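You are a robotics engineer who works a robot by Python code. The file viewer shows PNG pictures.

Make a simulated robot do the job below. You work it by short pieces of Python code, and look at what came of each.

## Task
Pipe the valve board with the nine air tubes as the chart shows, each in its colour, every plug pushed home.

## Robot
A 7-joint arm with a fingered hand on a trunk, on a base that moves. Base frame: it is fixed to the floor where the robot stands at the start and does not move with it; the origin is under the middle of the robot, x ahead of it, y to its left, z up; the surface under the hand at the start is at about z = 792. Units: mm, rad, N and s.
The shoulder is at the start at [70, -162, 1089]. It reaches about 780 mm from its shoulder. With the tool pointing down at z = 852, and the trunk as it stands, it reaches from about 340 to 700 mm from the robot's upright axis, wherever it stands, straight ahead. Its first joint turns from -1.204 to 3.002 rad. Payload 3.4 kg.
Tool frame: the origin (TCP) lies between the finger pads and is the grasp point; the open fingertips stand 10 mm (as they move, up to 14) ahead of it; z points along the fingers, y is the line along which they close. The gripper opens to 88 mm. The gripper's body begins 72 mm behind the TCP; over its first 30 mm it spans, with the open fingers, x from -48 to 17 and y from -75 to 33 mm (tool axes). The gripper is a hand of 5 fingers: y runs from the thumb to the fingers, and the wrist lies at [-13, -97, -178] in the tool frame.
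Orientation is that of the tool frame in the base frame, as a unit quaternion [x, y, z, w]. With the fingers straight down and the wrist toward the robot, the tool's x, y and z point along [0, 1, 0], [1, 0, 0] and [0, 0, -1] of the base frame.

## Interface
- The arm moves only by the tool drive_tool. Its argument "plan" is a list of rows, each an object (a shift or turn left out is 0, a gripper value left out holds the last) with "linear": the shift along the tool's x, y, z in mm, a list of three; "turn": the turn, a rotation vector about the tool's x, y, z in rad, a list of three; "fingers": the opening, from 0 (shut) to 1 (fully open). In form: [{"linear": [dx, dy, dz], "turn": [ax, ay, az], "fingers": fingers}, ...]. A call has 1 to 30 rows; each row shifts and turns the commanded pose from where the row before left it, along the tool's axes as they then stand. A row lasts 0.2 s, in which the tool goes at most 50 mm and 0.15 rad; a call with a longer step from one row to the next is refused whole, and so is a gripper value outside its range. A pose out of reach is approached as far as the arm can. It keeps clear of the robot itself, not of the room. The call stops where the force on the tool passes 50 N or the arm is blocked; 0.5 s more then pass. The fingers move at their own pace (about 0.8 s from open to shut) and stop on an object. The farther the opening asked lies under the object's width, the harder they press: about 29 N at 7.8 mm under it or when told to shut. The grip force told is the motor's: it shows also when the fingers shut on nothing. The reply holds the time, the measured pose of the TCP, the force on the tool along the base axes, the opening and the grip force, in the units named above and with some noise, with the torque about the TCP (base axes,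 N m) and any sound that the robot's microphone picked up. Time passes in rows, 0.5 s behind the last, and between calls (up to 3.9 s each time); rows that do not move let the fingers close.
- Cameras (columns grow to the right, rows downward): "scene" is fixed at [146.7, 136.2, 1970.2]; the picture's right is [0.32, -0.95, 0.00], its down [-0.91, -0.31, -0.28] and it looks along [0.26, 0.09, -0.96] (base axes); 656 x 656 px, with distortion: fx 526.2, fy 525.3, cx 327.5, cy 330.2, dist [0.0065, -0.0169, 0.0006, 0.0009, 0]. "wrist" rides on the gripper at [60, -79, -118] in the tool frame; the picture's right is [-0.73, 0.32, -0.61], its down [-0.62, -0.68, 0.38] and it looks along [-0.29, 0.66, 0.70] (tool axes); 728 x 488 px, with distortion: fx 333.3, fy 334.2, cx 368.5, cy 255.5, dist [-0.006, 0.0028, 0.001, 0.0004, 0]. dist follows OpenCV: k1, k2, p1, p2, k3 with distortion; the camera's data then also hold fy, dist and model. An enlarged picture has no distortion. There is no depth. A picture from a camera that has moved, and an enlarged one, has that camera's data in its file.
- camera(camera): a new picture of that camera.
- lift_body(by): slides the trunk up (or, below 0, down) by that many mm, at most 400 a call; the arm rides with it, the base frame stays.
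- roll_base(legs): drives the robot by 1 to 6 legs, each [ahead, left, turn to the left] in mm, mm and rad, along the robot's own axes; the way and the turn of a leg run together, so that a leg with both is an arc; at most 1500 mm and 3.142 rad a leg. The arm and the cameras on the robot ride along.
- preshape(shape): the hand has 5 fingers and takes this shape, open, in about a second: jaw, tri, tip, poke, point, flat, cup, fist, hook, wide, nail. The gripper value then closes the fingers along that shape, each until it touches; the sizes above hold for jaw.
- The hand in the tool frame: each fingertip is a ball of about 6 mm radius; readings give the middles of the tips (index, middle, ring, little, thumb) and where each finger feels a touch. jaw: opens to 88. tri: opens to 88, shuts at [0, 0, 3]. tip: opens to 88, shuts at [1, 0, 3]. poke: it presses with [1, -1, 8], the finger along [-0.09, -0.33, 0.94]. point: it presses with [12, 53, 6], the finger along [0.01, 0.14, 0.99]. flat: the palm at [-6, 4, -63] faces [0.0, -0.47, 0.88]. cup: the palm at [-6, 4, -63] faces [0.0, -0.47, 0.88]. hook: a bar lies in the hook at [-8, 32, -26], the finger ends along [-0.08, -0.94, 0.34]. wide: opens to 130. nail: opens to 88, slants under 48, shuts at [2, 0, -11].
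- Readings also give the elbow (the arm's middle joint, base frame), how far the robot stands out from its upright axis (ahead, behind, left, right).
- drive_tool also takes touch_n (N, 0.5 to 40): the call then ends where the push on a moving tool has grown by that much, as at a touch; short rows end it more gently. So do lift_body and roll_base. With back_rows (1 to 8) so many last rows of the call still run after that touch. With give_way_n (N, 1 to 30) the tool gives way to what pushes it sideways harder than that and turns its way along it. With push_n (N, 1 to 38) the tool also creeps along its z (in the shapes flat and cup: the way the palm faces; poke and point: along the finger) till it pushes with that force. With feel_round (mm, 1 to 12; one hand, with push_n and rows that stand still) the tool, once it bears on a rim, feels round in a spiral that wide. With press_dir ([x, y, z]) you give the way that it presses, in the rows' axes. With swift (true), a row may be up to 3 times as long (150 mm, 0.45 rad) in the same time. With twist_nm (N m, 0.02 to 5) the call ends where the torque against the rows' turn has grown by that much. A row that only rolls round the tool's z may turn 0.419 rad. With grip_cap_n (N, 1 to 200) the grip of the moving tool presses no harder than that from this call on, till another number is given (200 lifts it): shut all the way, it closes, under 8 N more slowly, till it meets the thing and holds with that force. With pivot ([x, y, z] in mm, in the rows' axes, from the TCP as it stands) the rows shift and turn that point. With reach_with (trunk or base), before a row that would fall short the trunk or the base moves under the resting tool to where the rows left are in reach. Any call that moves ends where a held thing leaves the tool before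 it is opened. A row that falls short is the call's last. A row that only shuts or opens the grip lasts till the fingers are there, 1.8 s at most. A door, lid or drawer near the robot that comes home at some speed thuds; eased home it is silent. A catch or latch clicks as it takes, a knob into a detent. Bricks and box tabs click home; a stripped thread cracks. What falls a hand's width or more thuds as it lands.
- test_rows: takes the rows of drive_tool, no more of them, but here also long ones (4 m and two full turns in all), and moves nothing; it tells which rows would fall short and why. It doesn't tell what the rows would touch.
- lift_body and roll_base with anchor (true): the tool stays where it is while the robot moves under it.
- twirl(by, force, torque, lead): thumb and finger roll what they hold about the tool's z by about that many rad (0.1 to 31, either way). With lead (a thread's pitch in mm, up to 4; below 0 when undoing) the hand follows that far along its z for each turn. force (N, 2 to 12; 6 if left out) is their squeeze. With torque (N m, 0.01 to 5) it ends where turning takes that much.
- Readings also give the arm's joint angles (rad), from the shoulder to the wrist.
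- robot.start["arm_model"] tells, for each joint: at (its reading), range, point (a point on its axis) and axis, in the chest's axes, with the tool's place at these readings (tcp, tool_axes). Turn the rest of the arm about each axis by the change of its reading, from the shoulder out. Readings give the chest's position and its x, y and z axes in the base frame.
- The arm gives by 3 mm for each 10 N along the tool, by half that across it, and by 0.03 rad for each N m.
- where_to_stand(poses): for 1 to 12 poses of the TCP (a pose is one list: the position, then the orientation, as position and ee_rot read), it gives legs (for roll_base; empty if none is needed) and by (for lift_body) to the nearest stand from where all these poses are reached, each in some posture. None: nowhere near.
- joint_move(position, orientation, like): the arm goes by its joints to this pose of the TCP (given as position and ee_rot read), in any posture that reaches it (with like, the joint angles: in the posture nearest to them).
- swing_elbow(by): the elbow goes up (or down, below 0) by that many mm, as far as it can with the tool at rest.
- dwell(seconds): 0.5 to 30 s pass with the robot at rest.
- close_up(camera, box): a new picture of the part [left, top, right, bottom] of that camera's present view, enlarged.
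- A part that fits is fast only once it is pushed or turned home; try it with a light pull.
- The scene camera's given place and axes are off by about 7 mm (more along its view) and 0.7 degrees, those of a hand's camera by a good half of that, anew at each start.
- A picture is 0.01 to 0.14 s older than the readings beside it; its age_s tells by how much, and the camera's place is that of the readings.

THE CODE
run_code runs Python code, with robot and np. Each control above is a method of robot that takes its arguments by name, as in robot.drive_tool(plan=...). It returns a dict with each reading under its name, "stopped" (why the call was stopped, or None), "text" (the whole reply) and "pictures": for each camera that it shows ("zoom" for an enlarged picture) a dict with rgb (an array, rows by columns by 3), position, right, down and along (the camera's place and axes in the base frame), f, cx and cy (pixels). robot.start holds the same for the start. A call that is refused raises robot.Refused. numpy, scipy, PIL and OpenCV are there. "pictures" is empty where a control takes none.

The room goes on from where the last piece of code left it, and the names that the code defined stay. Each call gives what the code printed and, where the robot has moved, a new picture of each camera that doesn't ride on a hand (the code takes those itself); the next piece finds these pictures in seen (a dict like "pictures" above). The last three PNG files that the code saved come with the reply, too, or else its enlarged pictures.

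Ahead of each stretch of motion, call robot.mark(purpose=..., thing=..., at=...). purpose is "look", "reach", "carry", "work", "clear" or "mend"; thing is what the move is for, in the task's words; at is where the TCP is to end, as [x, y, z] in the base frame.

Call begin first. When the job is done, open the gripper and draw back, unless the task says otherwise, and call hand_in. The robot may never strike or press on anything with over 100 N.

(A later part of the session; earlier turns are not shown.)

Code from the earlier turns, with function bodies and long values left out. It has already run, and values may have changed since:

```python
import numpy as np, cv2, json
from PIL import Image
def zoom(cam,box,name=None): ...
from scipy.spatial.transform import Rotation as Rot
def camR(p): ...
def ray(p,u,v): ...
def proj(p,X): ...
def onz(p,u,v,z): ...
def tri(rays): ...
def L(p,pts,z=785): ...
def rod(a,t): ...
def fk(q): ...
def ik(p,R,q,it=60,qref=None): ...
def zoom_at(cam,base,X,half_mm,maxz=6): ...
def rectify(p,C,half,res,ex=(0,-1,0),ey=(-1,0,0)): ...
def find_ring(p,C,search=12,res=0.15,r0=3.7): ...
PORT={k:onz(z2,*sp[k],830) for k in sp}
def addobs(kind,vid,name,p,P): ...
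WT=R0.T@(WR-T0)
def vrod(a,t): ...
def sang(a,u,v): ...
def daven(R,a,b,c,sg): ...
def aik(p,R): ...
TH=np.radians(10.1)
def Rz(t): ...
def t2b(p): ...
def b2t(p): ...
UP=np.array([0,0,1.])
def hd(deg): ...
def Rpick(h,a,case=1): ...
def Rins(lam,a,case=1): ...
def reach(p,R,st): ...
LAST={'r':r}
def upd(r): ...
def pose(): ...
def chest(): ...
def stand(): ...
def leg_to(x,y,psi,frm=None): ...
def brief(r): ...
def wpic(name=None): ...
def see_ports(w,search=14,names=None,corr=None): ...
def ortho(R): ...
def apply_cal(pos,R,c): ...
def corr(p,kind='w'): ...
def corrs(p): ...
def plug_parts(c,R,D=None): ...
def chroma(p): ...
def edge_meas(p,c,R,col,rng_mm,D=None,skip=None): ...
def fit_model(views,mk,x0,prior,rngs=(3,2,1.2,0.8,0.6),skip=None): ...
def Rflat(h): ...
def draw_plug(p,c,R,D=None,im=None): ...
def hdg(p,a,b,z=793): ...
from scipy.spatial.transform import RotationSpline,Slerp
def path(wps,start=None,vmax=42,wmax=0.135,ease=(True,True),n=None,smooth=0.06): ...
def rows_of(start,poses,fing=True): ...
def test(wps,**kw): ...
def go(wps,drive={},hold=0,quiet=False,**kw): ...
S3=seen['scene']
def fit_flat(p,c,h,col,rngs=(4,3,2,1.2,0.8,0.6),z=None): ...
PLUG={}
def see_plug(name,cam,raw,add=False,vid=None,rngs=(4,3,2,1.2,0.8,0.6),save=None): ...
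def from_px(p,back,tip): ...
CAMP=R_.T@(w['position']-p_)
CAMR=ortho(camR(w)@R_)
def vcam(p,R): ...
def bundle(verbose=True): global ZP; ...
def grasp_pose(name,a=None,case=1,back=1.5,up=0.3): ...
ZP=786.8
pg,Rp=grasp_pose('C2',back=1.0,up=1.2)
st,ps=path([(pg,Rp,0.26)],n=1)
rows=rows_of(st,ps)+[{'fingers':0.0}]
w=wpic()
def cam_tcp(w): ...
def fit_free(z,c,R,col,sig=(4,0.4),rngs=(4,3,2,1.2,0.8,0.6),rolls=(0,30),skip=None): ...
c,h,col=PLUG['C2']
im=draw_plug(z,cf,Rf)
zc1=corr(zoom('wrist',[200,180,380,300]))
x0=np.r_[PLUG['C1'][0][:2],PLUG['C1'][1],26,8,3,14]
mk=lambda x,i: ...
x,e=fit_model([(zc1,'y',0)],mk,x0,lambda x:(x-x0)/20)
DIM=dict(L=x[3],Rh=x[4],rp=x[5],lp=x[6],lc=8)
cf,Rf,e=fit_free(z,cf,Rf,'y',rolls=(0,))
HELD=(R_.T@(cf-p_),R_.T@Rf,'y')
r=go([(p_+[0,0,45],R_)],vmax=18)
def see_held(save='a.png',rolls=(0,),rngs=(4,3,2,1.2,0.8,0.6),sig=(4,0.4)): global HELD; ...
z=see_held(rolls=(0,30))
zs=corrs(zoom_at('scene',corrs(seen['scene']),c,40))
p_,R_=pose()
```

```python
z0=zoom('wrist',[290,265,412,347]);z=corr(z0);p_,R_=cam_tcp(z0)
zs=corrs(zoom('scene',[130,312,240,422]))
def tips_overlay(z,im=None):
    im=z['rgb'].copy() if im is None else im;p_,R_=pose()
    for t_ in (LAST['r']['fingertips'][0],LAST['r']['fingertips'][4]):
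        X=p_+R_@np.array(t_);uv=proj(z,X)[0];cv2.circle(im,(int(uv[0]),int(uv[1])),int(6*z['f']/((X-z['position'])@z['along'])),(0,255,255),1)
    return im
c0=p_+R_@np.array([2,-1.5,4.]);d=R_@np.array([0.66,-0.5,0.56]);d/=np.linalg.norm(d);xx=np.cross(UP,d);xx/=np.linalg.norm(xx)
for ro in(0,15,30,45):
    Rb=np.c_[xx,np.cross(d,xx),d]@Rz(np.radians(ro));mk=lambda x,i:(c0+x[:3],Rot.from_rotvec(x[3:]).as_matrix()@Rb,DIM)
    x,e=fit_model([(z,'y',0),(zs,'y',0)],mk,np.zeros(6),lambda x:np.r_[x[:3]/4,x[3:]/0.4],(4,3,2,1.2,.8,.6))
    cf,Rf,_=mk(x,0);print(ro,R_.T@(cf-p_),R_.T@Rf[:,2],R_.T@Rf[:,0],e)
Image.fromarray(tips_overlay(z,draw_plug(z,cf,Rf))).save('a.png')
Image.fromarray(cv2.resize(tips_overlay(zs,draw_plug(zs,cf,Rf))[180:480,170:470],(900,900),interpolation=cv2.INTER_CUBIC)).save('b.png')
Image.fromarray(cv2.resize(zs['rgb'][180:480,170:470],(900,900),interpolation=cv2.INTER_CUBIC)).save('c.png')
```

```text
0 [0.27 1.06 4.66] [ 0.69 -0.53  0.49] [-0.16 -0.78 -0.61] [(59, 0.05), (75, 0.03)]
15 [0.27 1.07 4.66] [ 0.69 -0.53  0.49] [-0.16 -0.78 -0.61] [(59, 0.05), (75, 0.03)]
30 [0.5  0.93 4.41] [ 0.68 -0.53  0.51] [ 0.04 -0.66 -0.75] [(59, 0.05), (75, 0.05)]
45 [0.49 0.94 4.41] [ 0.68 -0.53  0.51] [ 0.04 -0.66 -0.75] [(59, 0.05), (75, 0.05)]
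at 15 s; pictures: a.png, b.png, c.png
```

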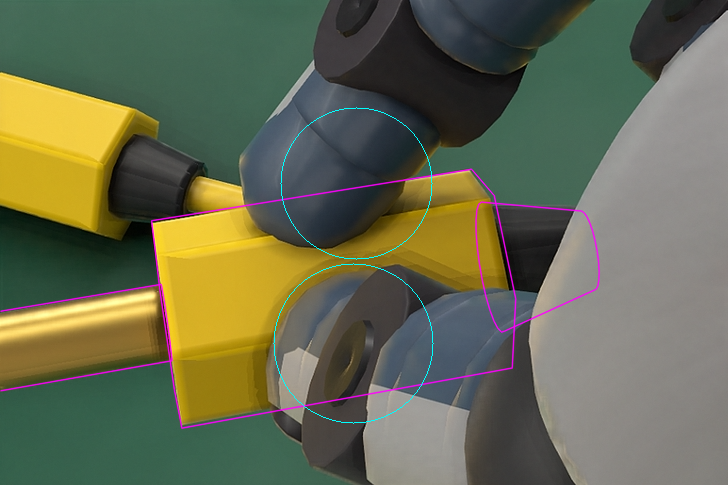

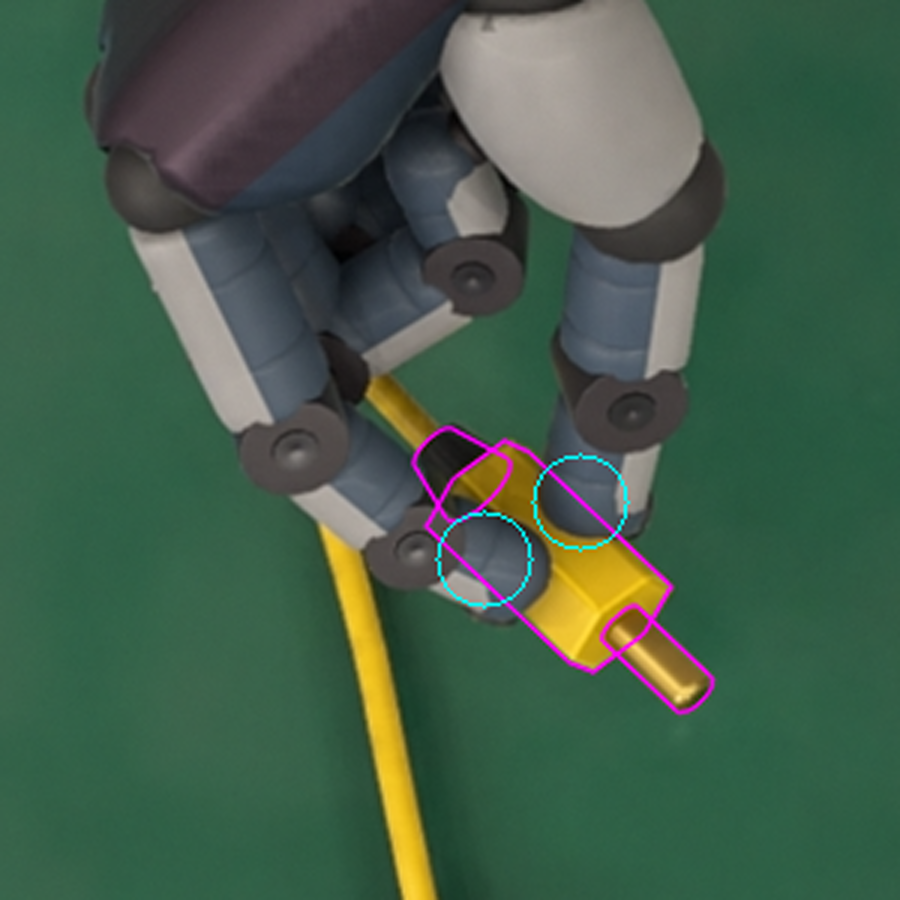

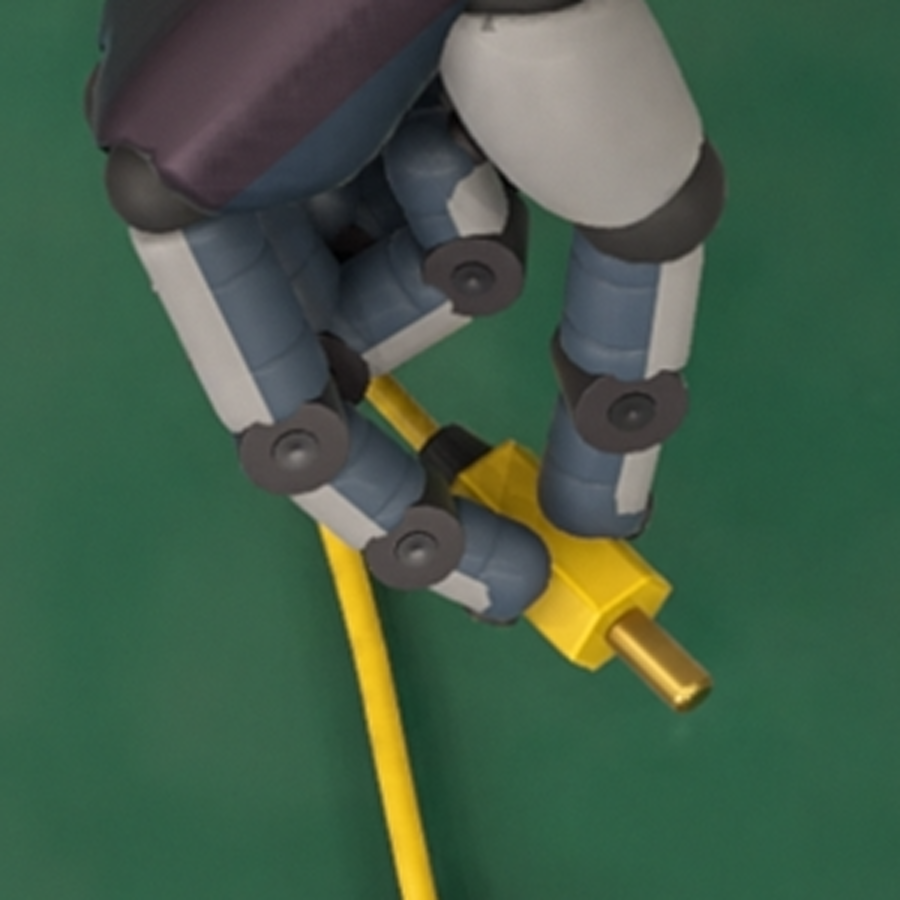

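```python
HELD=(R_.T@(cf-p_),R_.T@Rf,'y')
p_,R_=pose()
robot.mark(purpose='mend',thing='plug of the yellow air tube',at=[p_[0],p_[1],793])
r=go([(np.r_[p_[:2],797],R_)],vmax=16,drive=dict(grip_cap_n=5),hold=2);print(r['fingertips'])
z=see_held(save=None,rolls=(0,30));Image.fromarray(tips_overlay(z,draw_plug(z,pose()[0]+pose()[1]@HELD[0],pose()[1]@HELD[1]))).save('a.png')
zs=corrs(zoom('scene',[130,312,240,422]));Image.fromarray(cv2.resize(tips_overlay(zs)[200:500,190:490],(900,900),interpolation=cv2.INTER_CUBIC)).save('b.png')
```

```text
time: 16.9 | position: [274.5, 500.3, 802.8] | force: [-0.3, 0.0, 1.2] | torque: [0.0, -0.02, -0.01] | opening: 4.6 | grip_force: 4.3 | joint angles: [1.382, 1.031, -1.871, 1.744, 2.379, -1.208, -0.899] | stopped: stopped in row 6: the held thing left the tool; the commanded pose is now the measured one
    joints allow a turn about the tool's z of : [2.967, -0.349]
    stopped in row 6 : the held thing left the tool; the commanded pose is now the measured one
   off [0.5 2.2 5.8] [ 0.35 -0.12  0.15]
[[2.3, 3.9, 2.6], [-7.5, -1.6, -46.4], [-20.6, -4.3, -52.7], [-31.1, -6.2, -55.8], [0.1, -6.2, 2.2]]
held c [-7.11  4.83 19.  ] axis [ 0.92 -0.37  0.1 ] a 83.9 yaw -21.8 hexx [-0.04 -0.34 -0.94] tip [17.56 -5.09 21.62] (68, 0.09)
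at 17 s; pictures: scene, a.png, b.png
```

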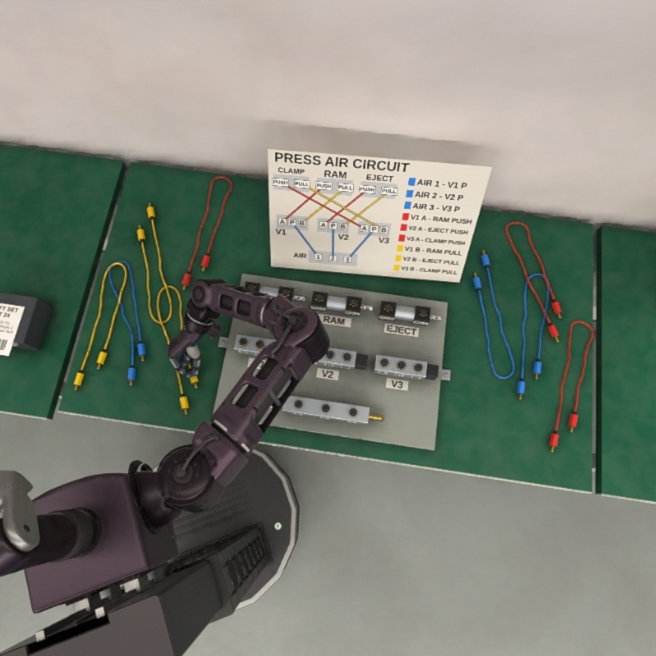

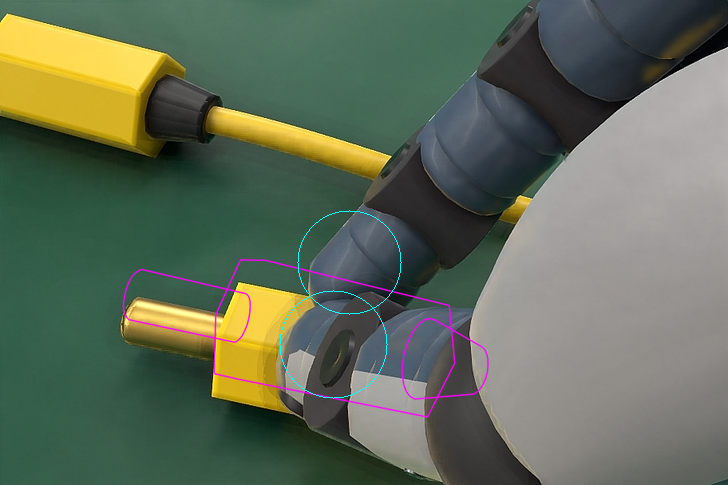

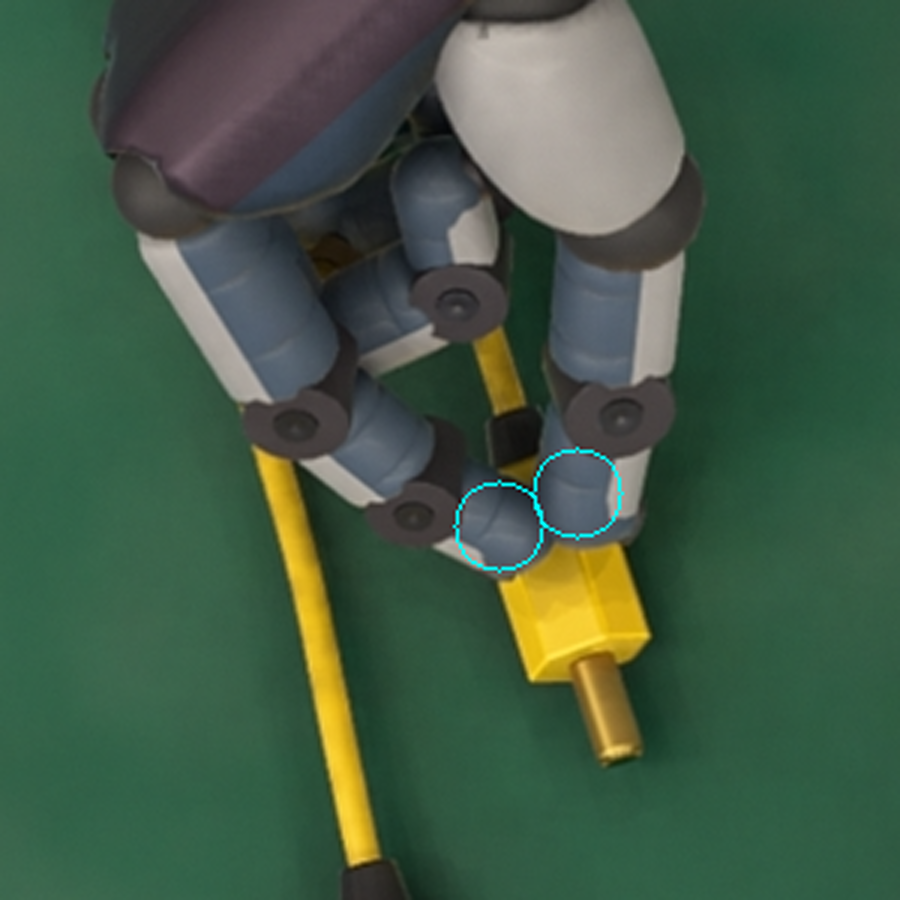

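```python
p_,R_=pose()
def tool_px(z,u,v,xt):
    o,d=ray(z,u,v);o=R_.T@(o-p_);d=R_.T@d;return o+d*(xt-o[0])/d[0]
for nm,uv,xt in(('midDIP',(458,305),-2),('idxDIP',(415,518),8),('idxPIP',(296,427),10),('thIP',(620,414),8)):
    print(nm,tool_px(zs,190+uv[0]/3,200+uv[1]/3,xt))
robot.mark(purpose='mend',thing='plug of the yellow air tube',at=(p_+[0,0,14]).tolist())
r=go([(p_+[0,0,14],R_)],vmax=16,drive=dict(grip_cap_n=200))
r=upd(robot.preshape(shape='nail'));print(r['fingertips'],r['opening'])
r=upd(robot.drive_tool(plan=[{'fingers':0.33}]));LAST['f']=0.33;print(r['text'])
w=wpic();z=corr(zoom('wrist',[262,215,472,405]));Image.fromarray(tips_overlay(z)).save('a.png')
zs=corrs(zoom('scene',[130,312,240,422]));Image.fromarray(cv2.resize(tips_overlay(zs)[170:500,170:500],(900,900),interpolation=cv2.INTER_CUBIC)).save('b.png')
see_plug('C2','wrist',w,rngs=(6,5,4,3,2,1.2,.8,.6),save='c.png')
```

```text
midDIP [ -2.    -0.98 -28.84]
idxDIP [ 8.   11.89 -6.2 ]
idxPIP [ 10.    20.51 -25.62]
thIP [  8.   -16.57 -13.2 ]
time: 18.2 | position: [273.5, 498.2, 815.8] | force: [0.3, -0.3, -0.2] | torque: [-0.02, 0.0, -0.05] | opening: 0.1 | grip_force: 29.3 | joint angles: [1.408, 1.051, -1.859, 1.773, 2.381, -1.223, -0.866] | stopped: None
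    joints allow a turn about the tool's z of : [2.967, -0.349]
   off [-1.  -2.1 -1. ] [-0.1  -0.03  0.04]
[[-0.3, 45.8, 2.9], [-7.1, -2.3, -41.0], [-20.5, -5.2, -47.4], [-29.7, -7.2, -52.7], [-1.5, -42.7, 2.9]] 77.5
time: 20.6
position: [273.5, 498.2, 815.6]
ee_rot: [-0.284, 0.895, -0.104, -0.328]
force: [-0.6, 0.6, -0.8]
mean force: [0.11, 0.0, -0.25]
torque: [-0.01, 0.01, 0.04]
opening: 29.0
grip_force: 0.1
shape: nail
fingertips: [[2.1, 19.3, -10.8], [-6.6, -2.3, -39.3], [-20.2, -6.2, -45.7], [-30.3, -7.2, -51.8], [1.1, -22.0, -12.2]]
joint angles: [1.407, 1.051, -1.859, 1.772, 2.381, -1.223, -0.867]
elbow: [374.8, 257.0, 1048.5]
joints allow a turn about the tool's z of: [2.967, -0.349]
trunk travel left (down, up): [-573.0, 367.0]
robot x, y, heading: [-75.6, 422.6, 0.69]
stands out: [487.0, 261.0, 261.0, 488.0]
chest position: [-76.1, 421.9, 1085.9]
chest axes: [[0.7701, 0.638, -0.0006], [-0.638, 0.7701, 0.002], [0.0017, -0.0011, 1.0]]
C2 wrist [268.55 497.05 786.8 ] -139.7 d [-2.21  0.09] 5.4 (86, 0.03)
at 21 s; pictures: scene, a.png, b.png, c.png
```

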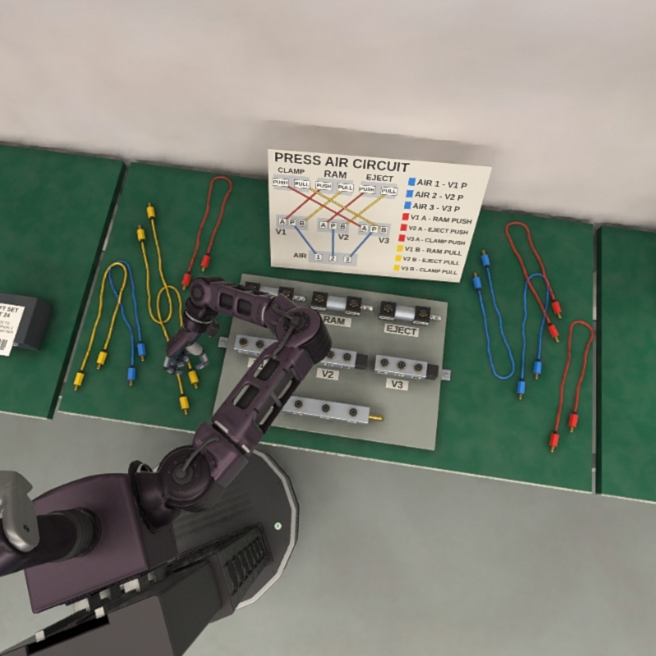

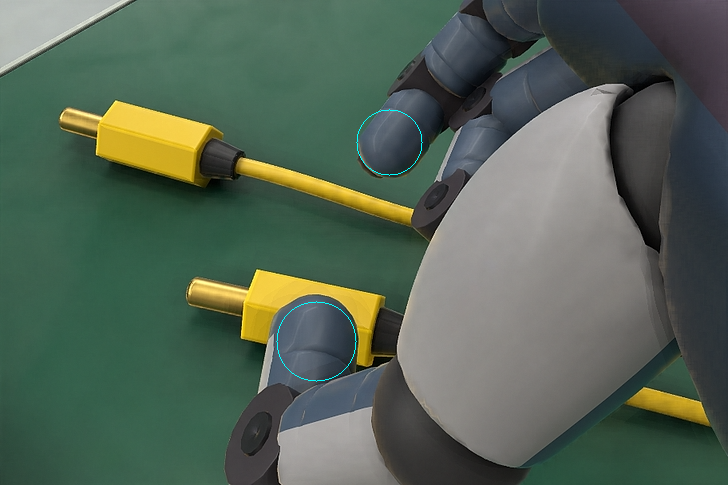

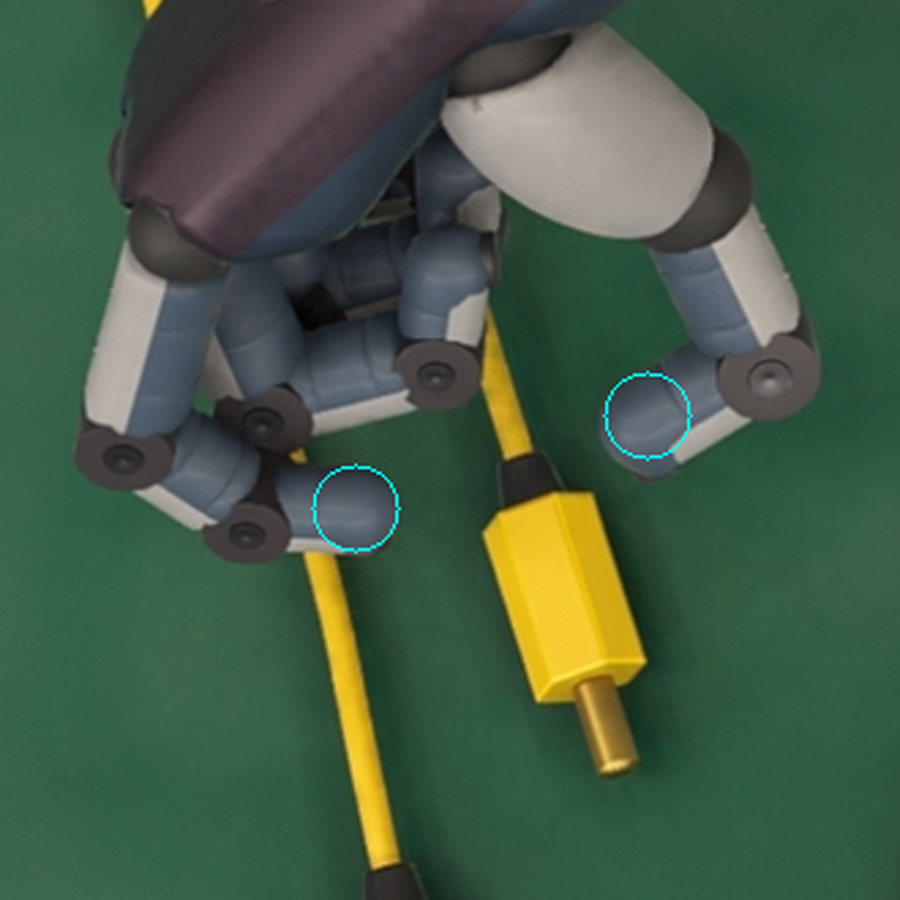

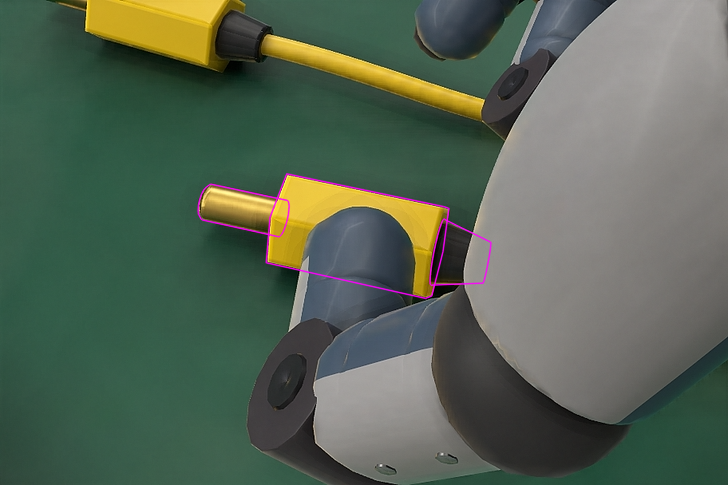

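```python
PINCH=np.array([1.6,-0.5,-11.3])
pg,Rp=grasp_pose('C2',back=1.0,up=0);print(pg)
robot.mark(purpose='reach',thing='plug of the yellow air tube',at=pg.tolist())
r=go([(pg+[0,0,12],Rp)],vmax=14)
r=go([(pg+[0,0,-2],Rp)],drive=dict(touch_n=2.5),vmax=4);print(r['fingertips'])
w=wpic();see_plug('C2','wrist',w);p_,R_=pose();print('in tool',R_.T@(PLUG['C2'][0]-p_))
z=corr(zoom('wrist',[270,225,450,375]));Image.fromarray(tips_overlay(z)).save('a.png')
zs=corrs(zoom('scene',[130,312,240,422]));Image.fromarray(cv2.resize(tips_overlay(zs)[190:520,190:520],(900,900),interpolation=cv2.INTER_CUBIC)).save('b.png')
```

```text
[264.39 494.18 777.12]
time: 22.0 | position: [264.4, 496.4, 788.1] | force: [0.1, -0.2, -1.0] | torque: [-0.03, -0.03, 0.0] | opening: 29.9 | grip_force: 0.0 | joint angles: [1.344, 0.993, -1.866, 1.733, 2.342, -1.23, -0.941] | stopped: None
    joints allow a turn about the tool's z of : [2.967, -0.524]
   off [ 0.01  2.22 -1.02] [-0.02  0.22 -0.12]
time: 23.4 | position: [264.5, 494.7, 781.5] | force: [1.2, 0.8, 1.5] | torque: [0.03, -0.01, 0.02] | opening: 29.9 | grip_force: 0.0 | joint angles: [1.33, 0.995, -1.862, 1.731, 2.334, -1.223, -0.949] | stopped: stopped in row 4: the force on the tool changed by as much as was asked; the commanded pose now lies on the row's line, as far along as the tool got
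    touch : [None, [-7.7, 2.8, -19.4], None, None, None]
    joints allow a turn about the tool's z of : [2.967, -0.524]
    stopped in row 4 : the force on the tool changed by as much as was asked; the commanded pose now lies on the row's line, as far along as the tool got
   off [0.11 0.52 6.38] [ 0.16  0.17 -0.05]
[[0.8, 21.3, -11.2], [-6.6, -2.3, -39.3], [-21.1, -5.4, -46.8], [-30.3, -7.2, -51.8], [1.2, -20.8, -11.3]]
C2 wrist [268.16 495.38 786.8 ] -138.3 d [-0.39 -1.67] 1.4 (94, 0.04)
in tool [ 0.94 -1.83 -6.14]
at 24 s; pictures: scene, a.png, b.png
```

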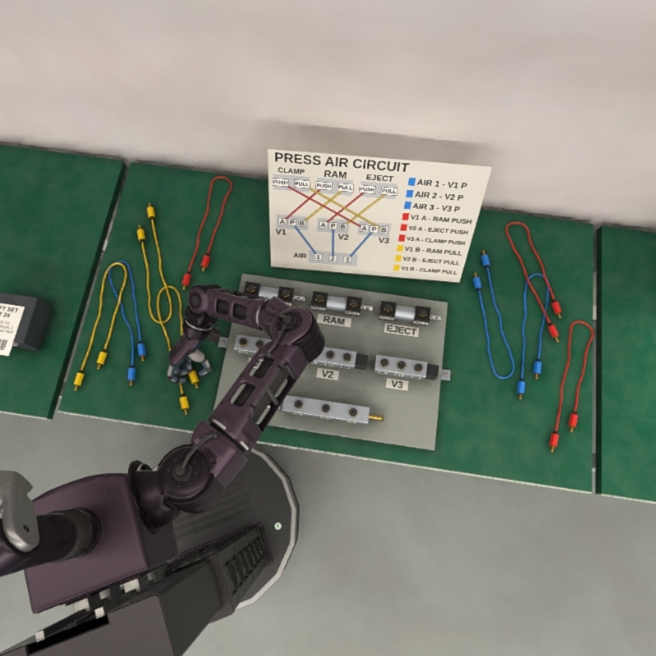

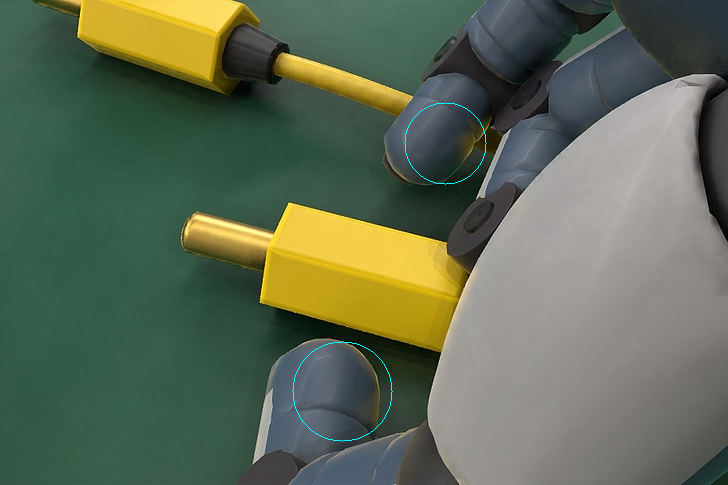

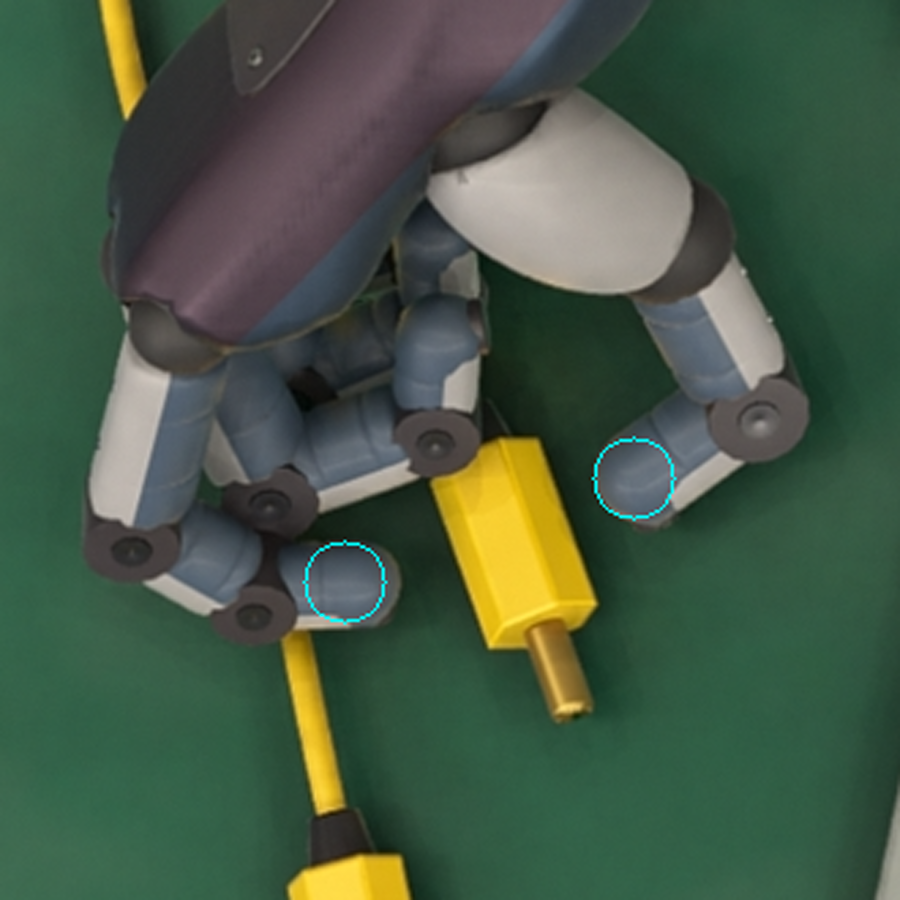

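```python
PINCH=np.array([1.6,-0.3,-11.3])
pg,Rp=grasp_pose('C2',a=59,back=7.5,up=0);print(pg)
robot.mark(purpose='reach',thing='plug of the yellow air tube',at=pg.tolist())
r=go([(pg+[0,0,6.5],Rp)],vmax=6,wmax=0.08)
r=go([(pg+[0,0,-2],Rp)],drive=dict(touch_n=2.5),vmax=3);print(r['fingertips'])
def look2(name='C2',sbox=None):
    w=wpic();p_,R_=cam_tcp(w)
    z=corr(zoom('wrist',[270,225,450,375]));Image.fromarray(tips_overlay(z)).save('a.png')
    zs=corrs(zoom_at('scene',corrs(S3),p_,30));uv=proj(zs,p_)[0].astype(int);l,t=np.clip(uv-165,0,656-330)
    Image.fromarray(cv2.resize(tips_overlay(zs)[t:t+330,l:l+330],(800,800),interpolation=cv2.INTER_CUBIC)).save('b.png');return w,z,zs
w,z,zs=look2();see_plug('C2','wrist',w);p_,R_=pose();print('in tool',R_.T@(PLUG['C2'][0]-p_))
```

```text
[270.24 497.63 776.29]
time: 25.1 | position: [270.6, 497.6, 784.7] | force: [-0.1, 0.1, -0.3] | torque: [-0.04, 0.02, -0.01] | opening: 29.9 | grip_force: 0.2 | joint angles: [1.358, 1.045, -1.841, 1.827, 2.231, -1.148, -0.958] | stopped: None
    joints allow a turn about the tool's z of : [3.142, -0.698]
   off [ 0.36 -0.03  1.91] [0.03 0.06 0.12]
time: 26.9 | position: [271.1, 497.4, 777.4] | force: [0.6, 0.3, 1.2] | torque: [0.02, -0.02, 0.01] | opening: 29.9 | grip_force: 0.0 | joint angles: [1.337, 1.037, -1.84, 1.813, 2.225, -1.14, -0.972] | stopped: stopped in row 6: the force on the tool changed by as much as was asked; the commanded pose now lies on the row's line, as far along as the tool got
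    touch : [None, [-9.5, 1.9, -20.3], None, None, None]
    joints allow a turn about the tool's z of : [3.142, -0.873]
    stopped in row 6 : the force on the tool changed by as much as was asked; the commanded pose now lies on the row's line, as far along as the tool got
   off [ 0.86 -0.23  3.11] [0.03 0.06 0.12]
[[0.8, 21.3, -11.2], [-7.0, -3.3, -40.0], [-21.1, -5.4, -46.8], [-30.3, -7.2, -51.8], [0.5, -22.1, -10.6]]
C2 wrist [266.24 496.1  786.8 ] -142.5 d [-1.92  0.72] -4.2 (95, 0.1)
in tool [ 8.69  2.28 -5.74]
at 27 s; pictures: scene, a.png, b.png
```

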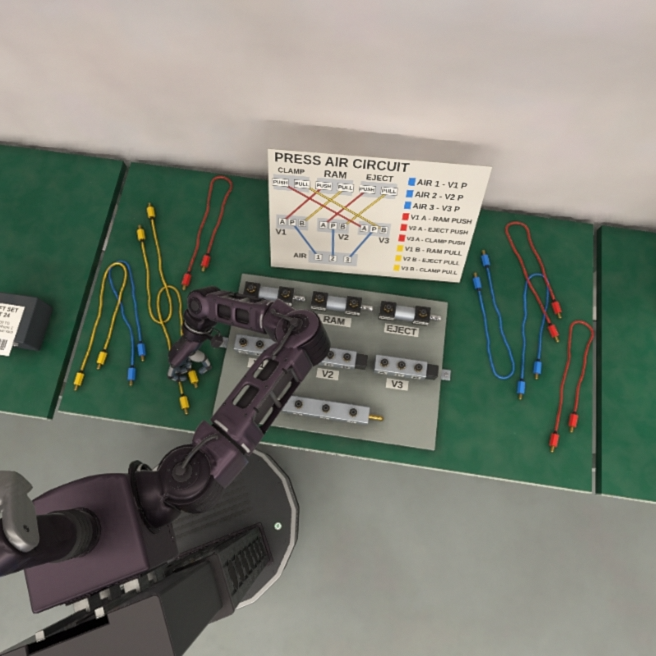

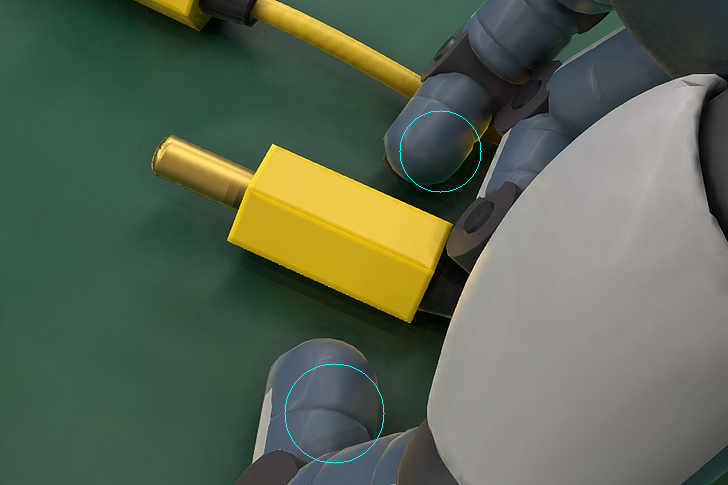

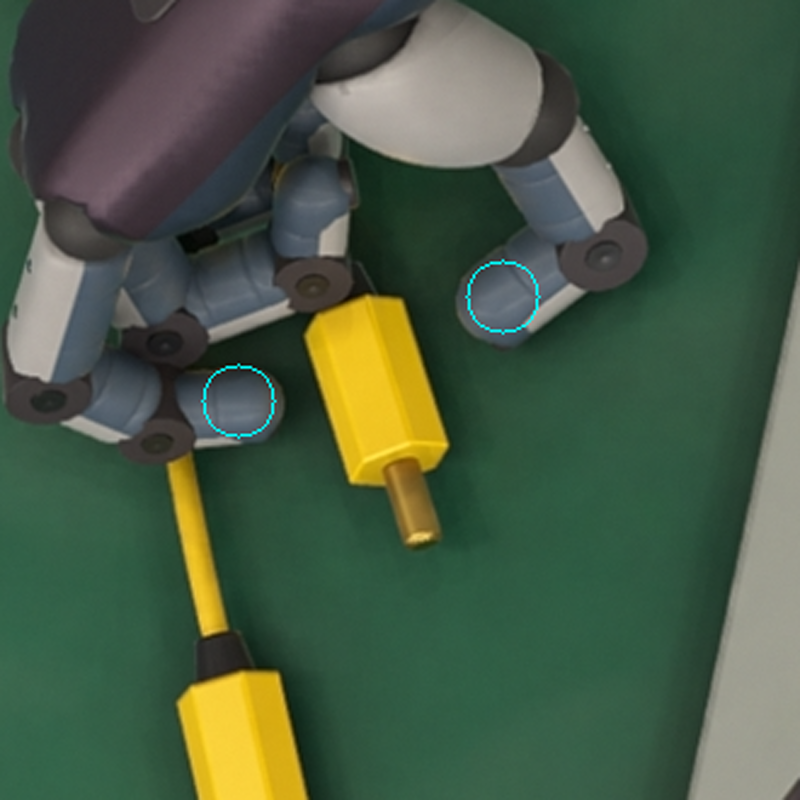

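```python
robot.mark(purpose='reach',thing='plug of the yellow air tube',at=p_.tolist())
r=upd(robot.drive_tool(plan=[{'fingers':0.0}],grip_cap_n=5));LAST['f']=0;brief(r);print(r['fingertips'])
w,z,zs=look2()
c,h,_=PLUG['C2'];p_,R_=cam_tcp(w);HELD=(R_.T@(c-p_),R_.T@Rflat(h),'y');z=see_held('c.png',rolls=(0,30))
```

```text
time: 28.6 | position: [270.8, 497.8, 777.1] | force: [-0.4, 0.6, 0.6] | torque: [-0.03, 0.0, 0.03] | opening: 9.7 | grip_force: 5.0 | joint angles: [1.337, 1.037, -1.84, 1.813, 2.225, -1.138, -0.972] | stopped: None
    mean force : [0.15, 0.49, 0.83]
    touch : [[3.4, 4.5, -12.3], None, None, None, [1.7, -10.0, -10.2]]
    joints allow a turn about the tool's z of : [3.142, -0.873]
[[3.0, 9.4, -10.8], [-6.3, -3.2, -45.2], [-20.7, -6.2, -51.1], [-30.0, -7.1, -56.3], [1.7, -13.8, -11.6]]
held c [ 7.05 -2.64 -9.75] axis [ 0.85 -0.    0.52] a 58.5 yaw -0.1 hexx [-0.12 -0.97  0.2 ] tip [29.83 -2.67  4.23] (95, 0.02)
at 29 s; pictures: scene, a.png, b.png, c.png
```

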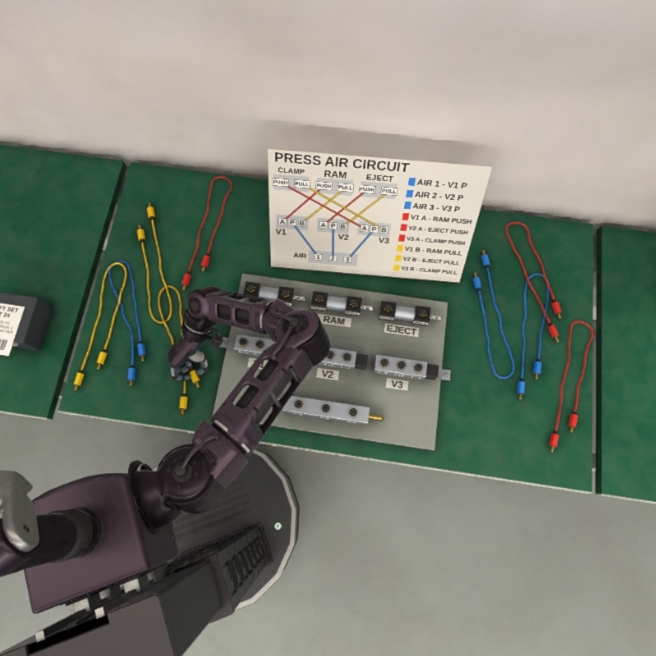

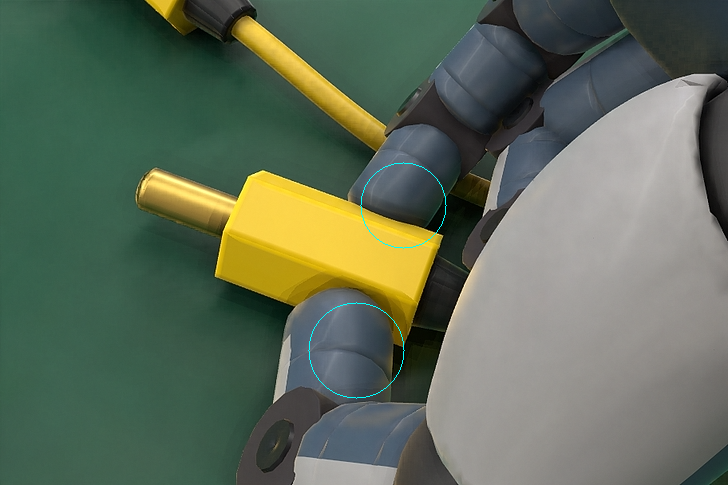

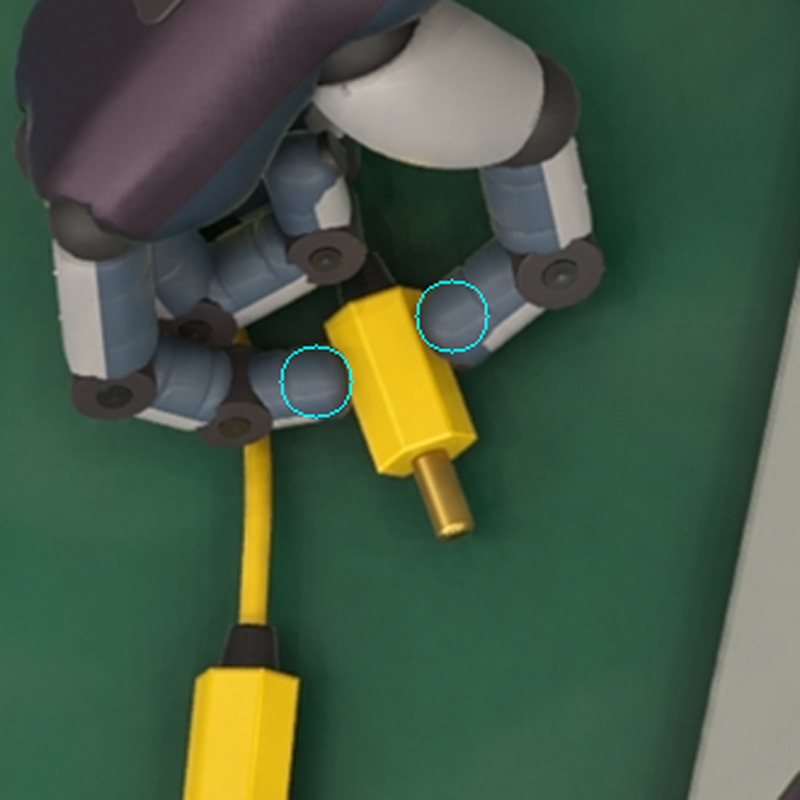

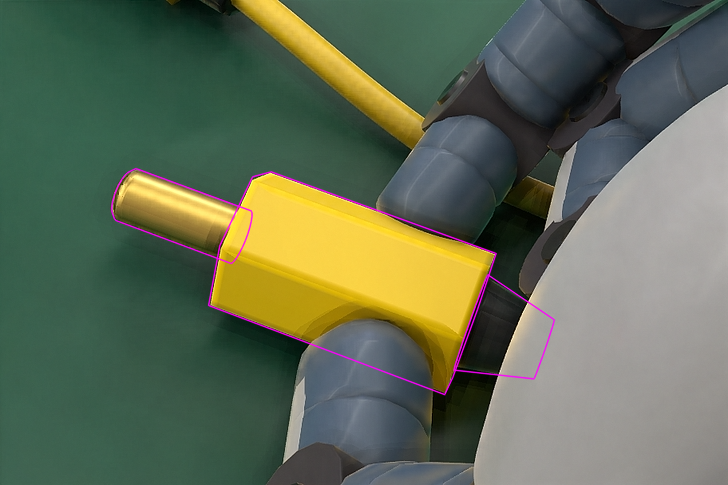

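```python
robot.mark(purpose='carry',thing='plug of the yellow air tube',at=(PORT['RAM_PULL']+[0,0,20]).tolist())
p_,R_=pose()
r=go([(p_+[0,0,40],R_)],vmax=12,drive=dict(grip_cap_n=8));print(r['fingertips'])
w,z,zs=look2();z=see_held('c.png')
```

```text
time: 30.3 | position: [268.9, 498.8, 815.9] | force: [-1.0, -0.5, -0.5] | torque: [0.0, 0.0, -0.03] | opening: 9.0 | grip_force: 8.2 | joint angles: [1.403, 1.08, -1.799, 1.885, 2.241, -1.196, -0.894] | stopped: None
    touch : [[2.7, 4.8, -12.1], None, None, None, [1.8, -11.1, -10.1]]
    joints allow a turn about the tool's z of : [3.142, -0.698]
   off [-1.9  1.  -1.2] [-0.01  0.11  0.09]
[[3.4, 7.5, -10.5], [-7.8, -2.5, -49.2], [-20.4, -3.7, -55.1], [-31.4, -5.6, -59.0], [2.5, -13.9, -12.3]]
held c [ 7.02 -2.53 -9.89] axis [ 0.87 -0.02  0.49] a 60.4 yaw -0.9 hexx [-0.13 -0.97  0.2 ] tip [30.25 -2.95  3.31] (90, 0.03)
at 30 s; pictures: scene, a.png, b.png, c.png
```

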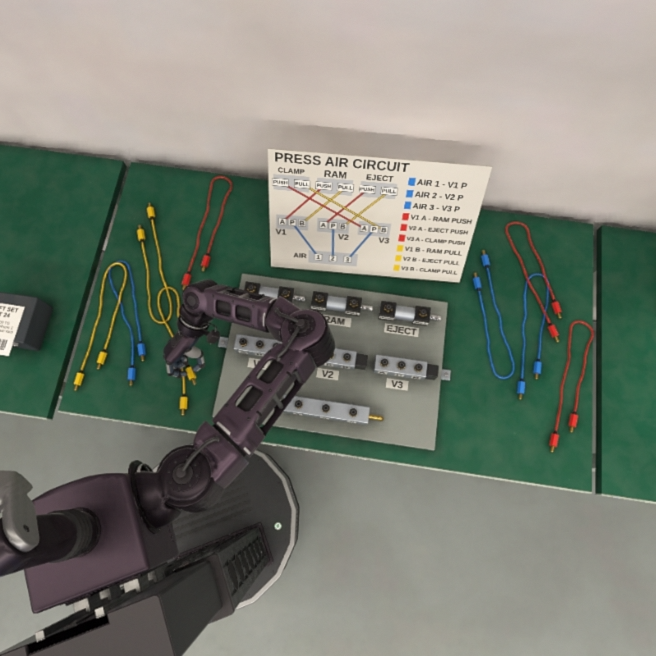

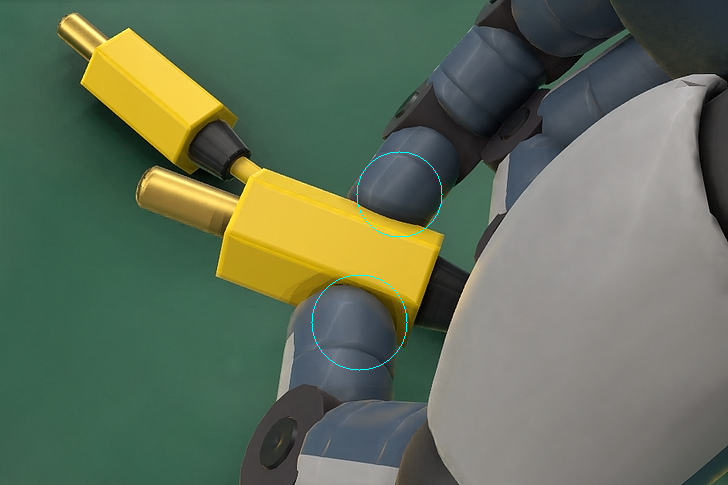

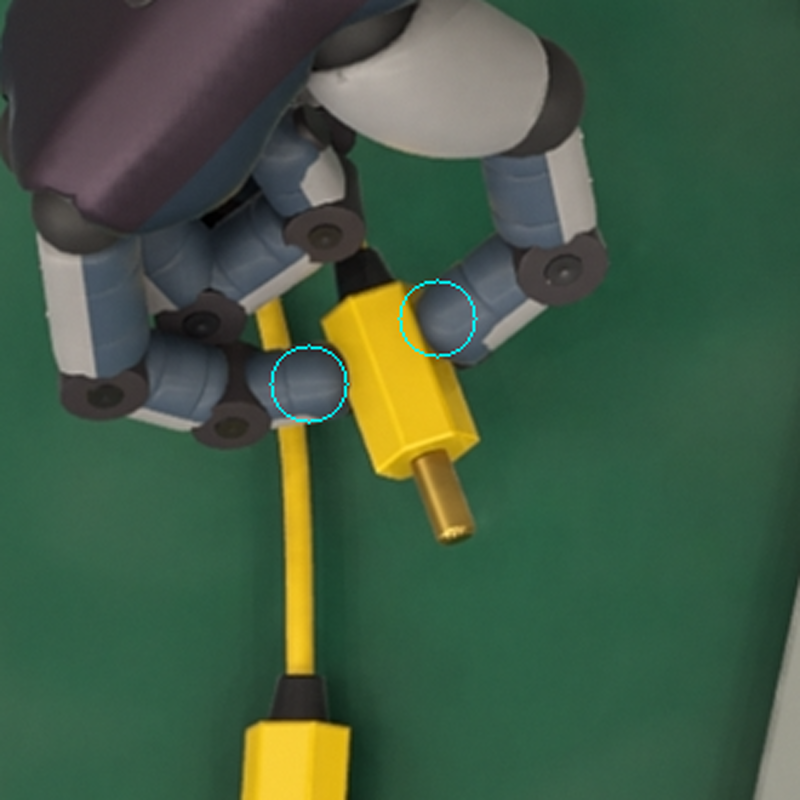

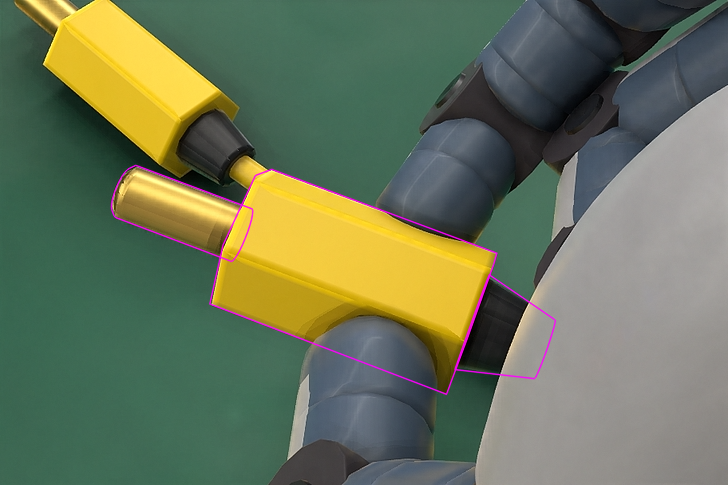

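```python
def tipT(): return HELD[0]+HELD[1][:,2]*(DIM['L']/2+DIM['lp'])
def ins_pose(port,lam,dz=0):
    "tool pose with the held plug upright, pin tip dz over the port's top; lam = lean heading in the table frame"
    d=HELD[1][:,2];h=np.array([0,0,-1.])-d*(-d[2]);h/=np.linalg.norm(h)
    hw=hd(lam+np.degrees(TH));R=np.c_[-UP,hw,np.cross(-UP,hw)]@np.c_[d,h,np.cross(d,h)].T
    P=PORT[port] if isinstance(port,str) else port
    return P+UP*dz-R@tipT(),R
def sols(p,R,c=None,A=None,top=True):
    if c is None:c,A=chest()
    Q,m,E=aik(A.T@(p-c),A.T@R)
    out={}
    if not len(m):return out
    Ew=E@A.T+c;ok=(Ew[:,2]>900)&~((np.abs(E[:,1])<170)&(E[:,0]<210))
    for nm,k in(('flip',Q[:,5]<0),('norm',Q[:,5]>=0)):
        kk=k&ok
        if kk.any():i=np.argmax(np.where(kk,m,-9));out[nm]=(round(float(m[i]),2),Q[i],Ew[i])
    return out
for lam in(170,190,210,230):
    p,R=ins_pose('V1B',lam,-13.7);print(lam,'cam',b2t(p+R@CAMP),'wrist',b2t(p+R@WT),sols(p,R))
p1,R1=ins_pose('V1B',210,30);p_,R_=pose()
Rm=Slerp([0,1],Rot.from_matrix([R_,R1]))(0.5).as_matrix()
wps=[((p_+p1)/2+[0,0,55],Rm),(p1,R1)]
t=test(wps)
```

```text
170 cam [ 79.35  63.77 858.09] wrist [ 60.91  48.51 949.76] {'flip': (0.03, array([-0.61,  2.14, -0.89,  2.48, -1.11, -1.36,  1.48]), array([ 330.4 ,  196.67, 1196.73])), 'norm': (0.03, array([-0.61,  2.14, -0.89,  2.48,  2.03,  1.36, -1.66]), array([ 330.4 ,  196.67, 1196.73]))}
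190 cam [105.89  21.52 858.09] wrist [ 93.79   0.87 949.76] {'flip': (0.22, array([-0.49,  2.15, -1.02,  2.29, -1.56, -1.18,  1.68]), array([ 317.15,  186.43, 1211.01])), 'norm': (0.22, array([-0.49,  2.15, -1.02,  2.29,  1.58,  1.18, -1.46]), array([ 317.15,  186.43, 1211.01]))}
210 cam [145.29  -9.1  858.09] wrist [140.98 -32.64 949.76] {'flip': (0.44, array([-0.14,  2.05, -1.13,  2.07, -2.15, -0.96,  2.05]), array([ 284.69,  141.07, 1203.35])), 'norm': (0.44, array([-0.14,  2.05, -1.13,  2.07,  0.99,  0.96, -1.09]), array([ 284.69,  141.07, 1203.35]))}
230 cam [192.79 -24.4  858.09] wrist [196.79 -47.99 949.76] {'flip': (0.28, array([-0.22,  2.01, -0.97,  1.85, -2.58, -1.11,  2.32]), array([ 295.43,  144.1 , 1188.37])), 'norm': (0.44, array([ 0.83,  1.88, -1.6 ,  1.85,  0.03,  0.97, -0.33]), array([ 234.71,   77.11, 1130.06]))}
15 rows; every row is in reach
fingertips at the last pose, as now bent (base frame): [[383.0, 342.0, 901.0], [368.0, 316.0, 928.0], [370.0, 316.0, 943.0], [372.0, 316.0, 954.0], [397.0, 325.0, 902.0]]
at 30 s; pictures: scene
```

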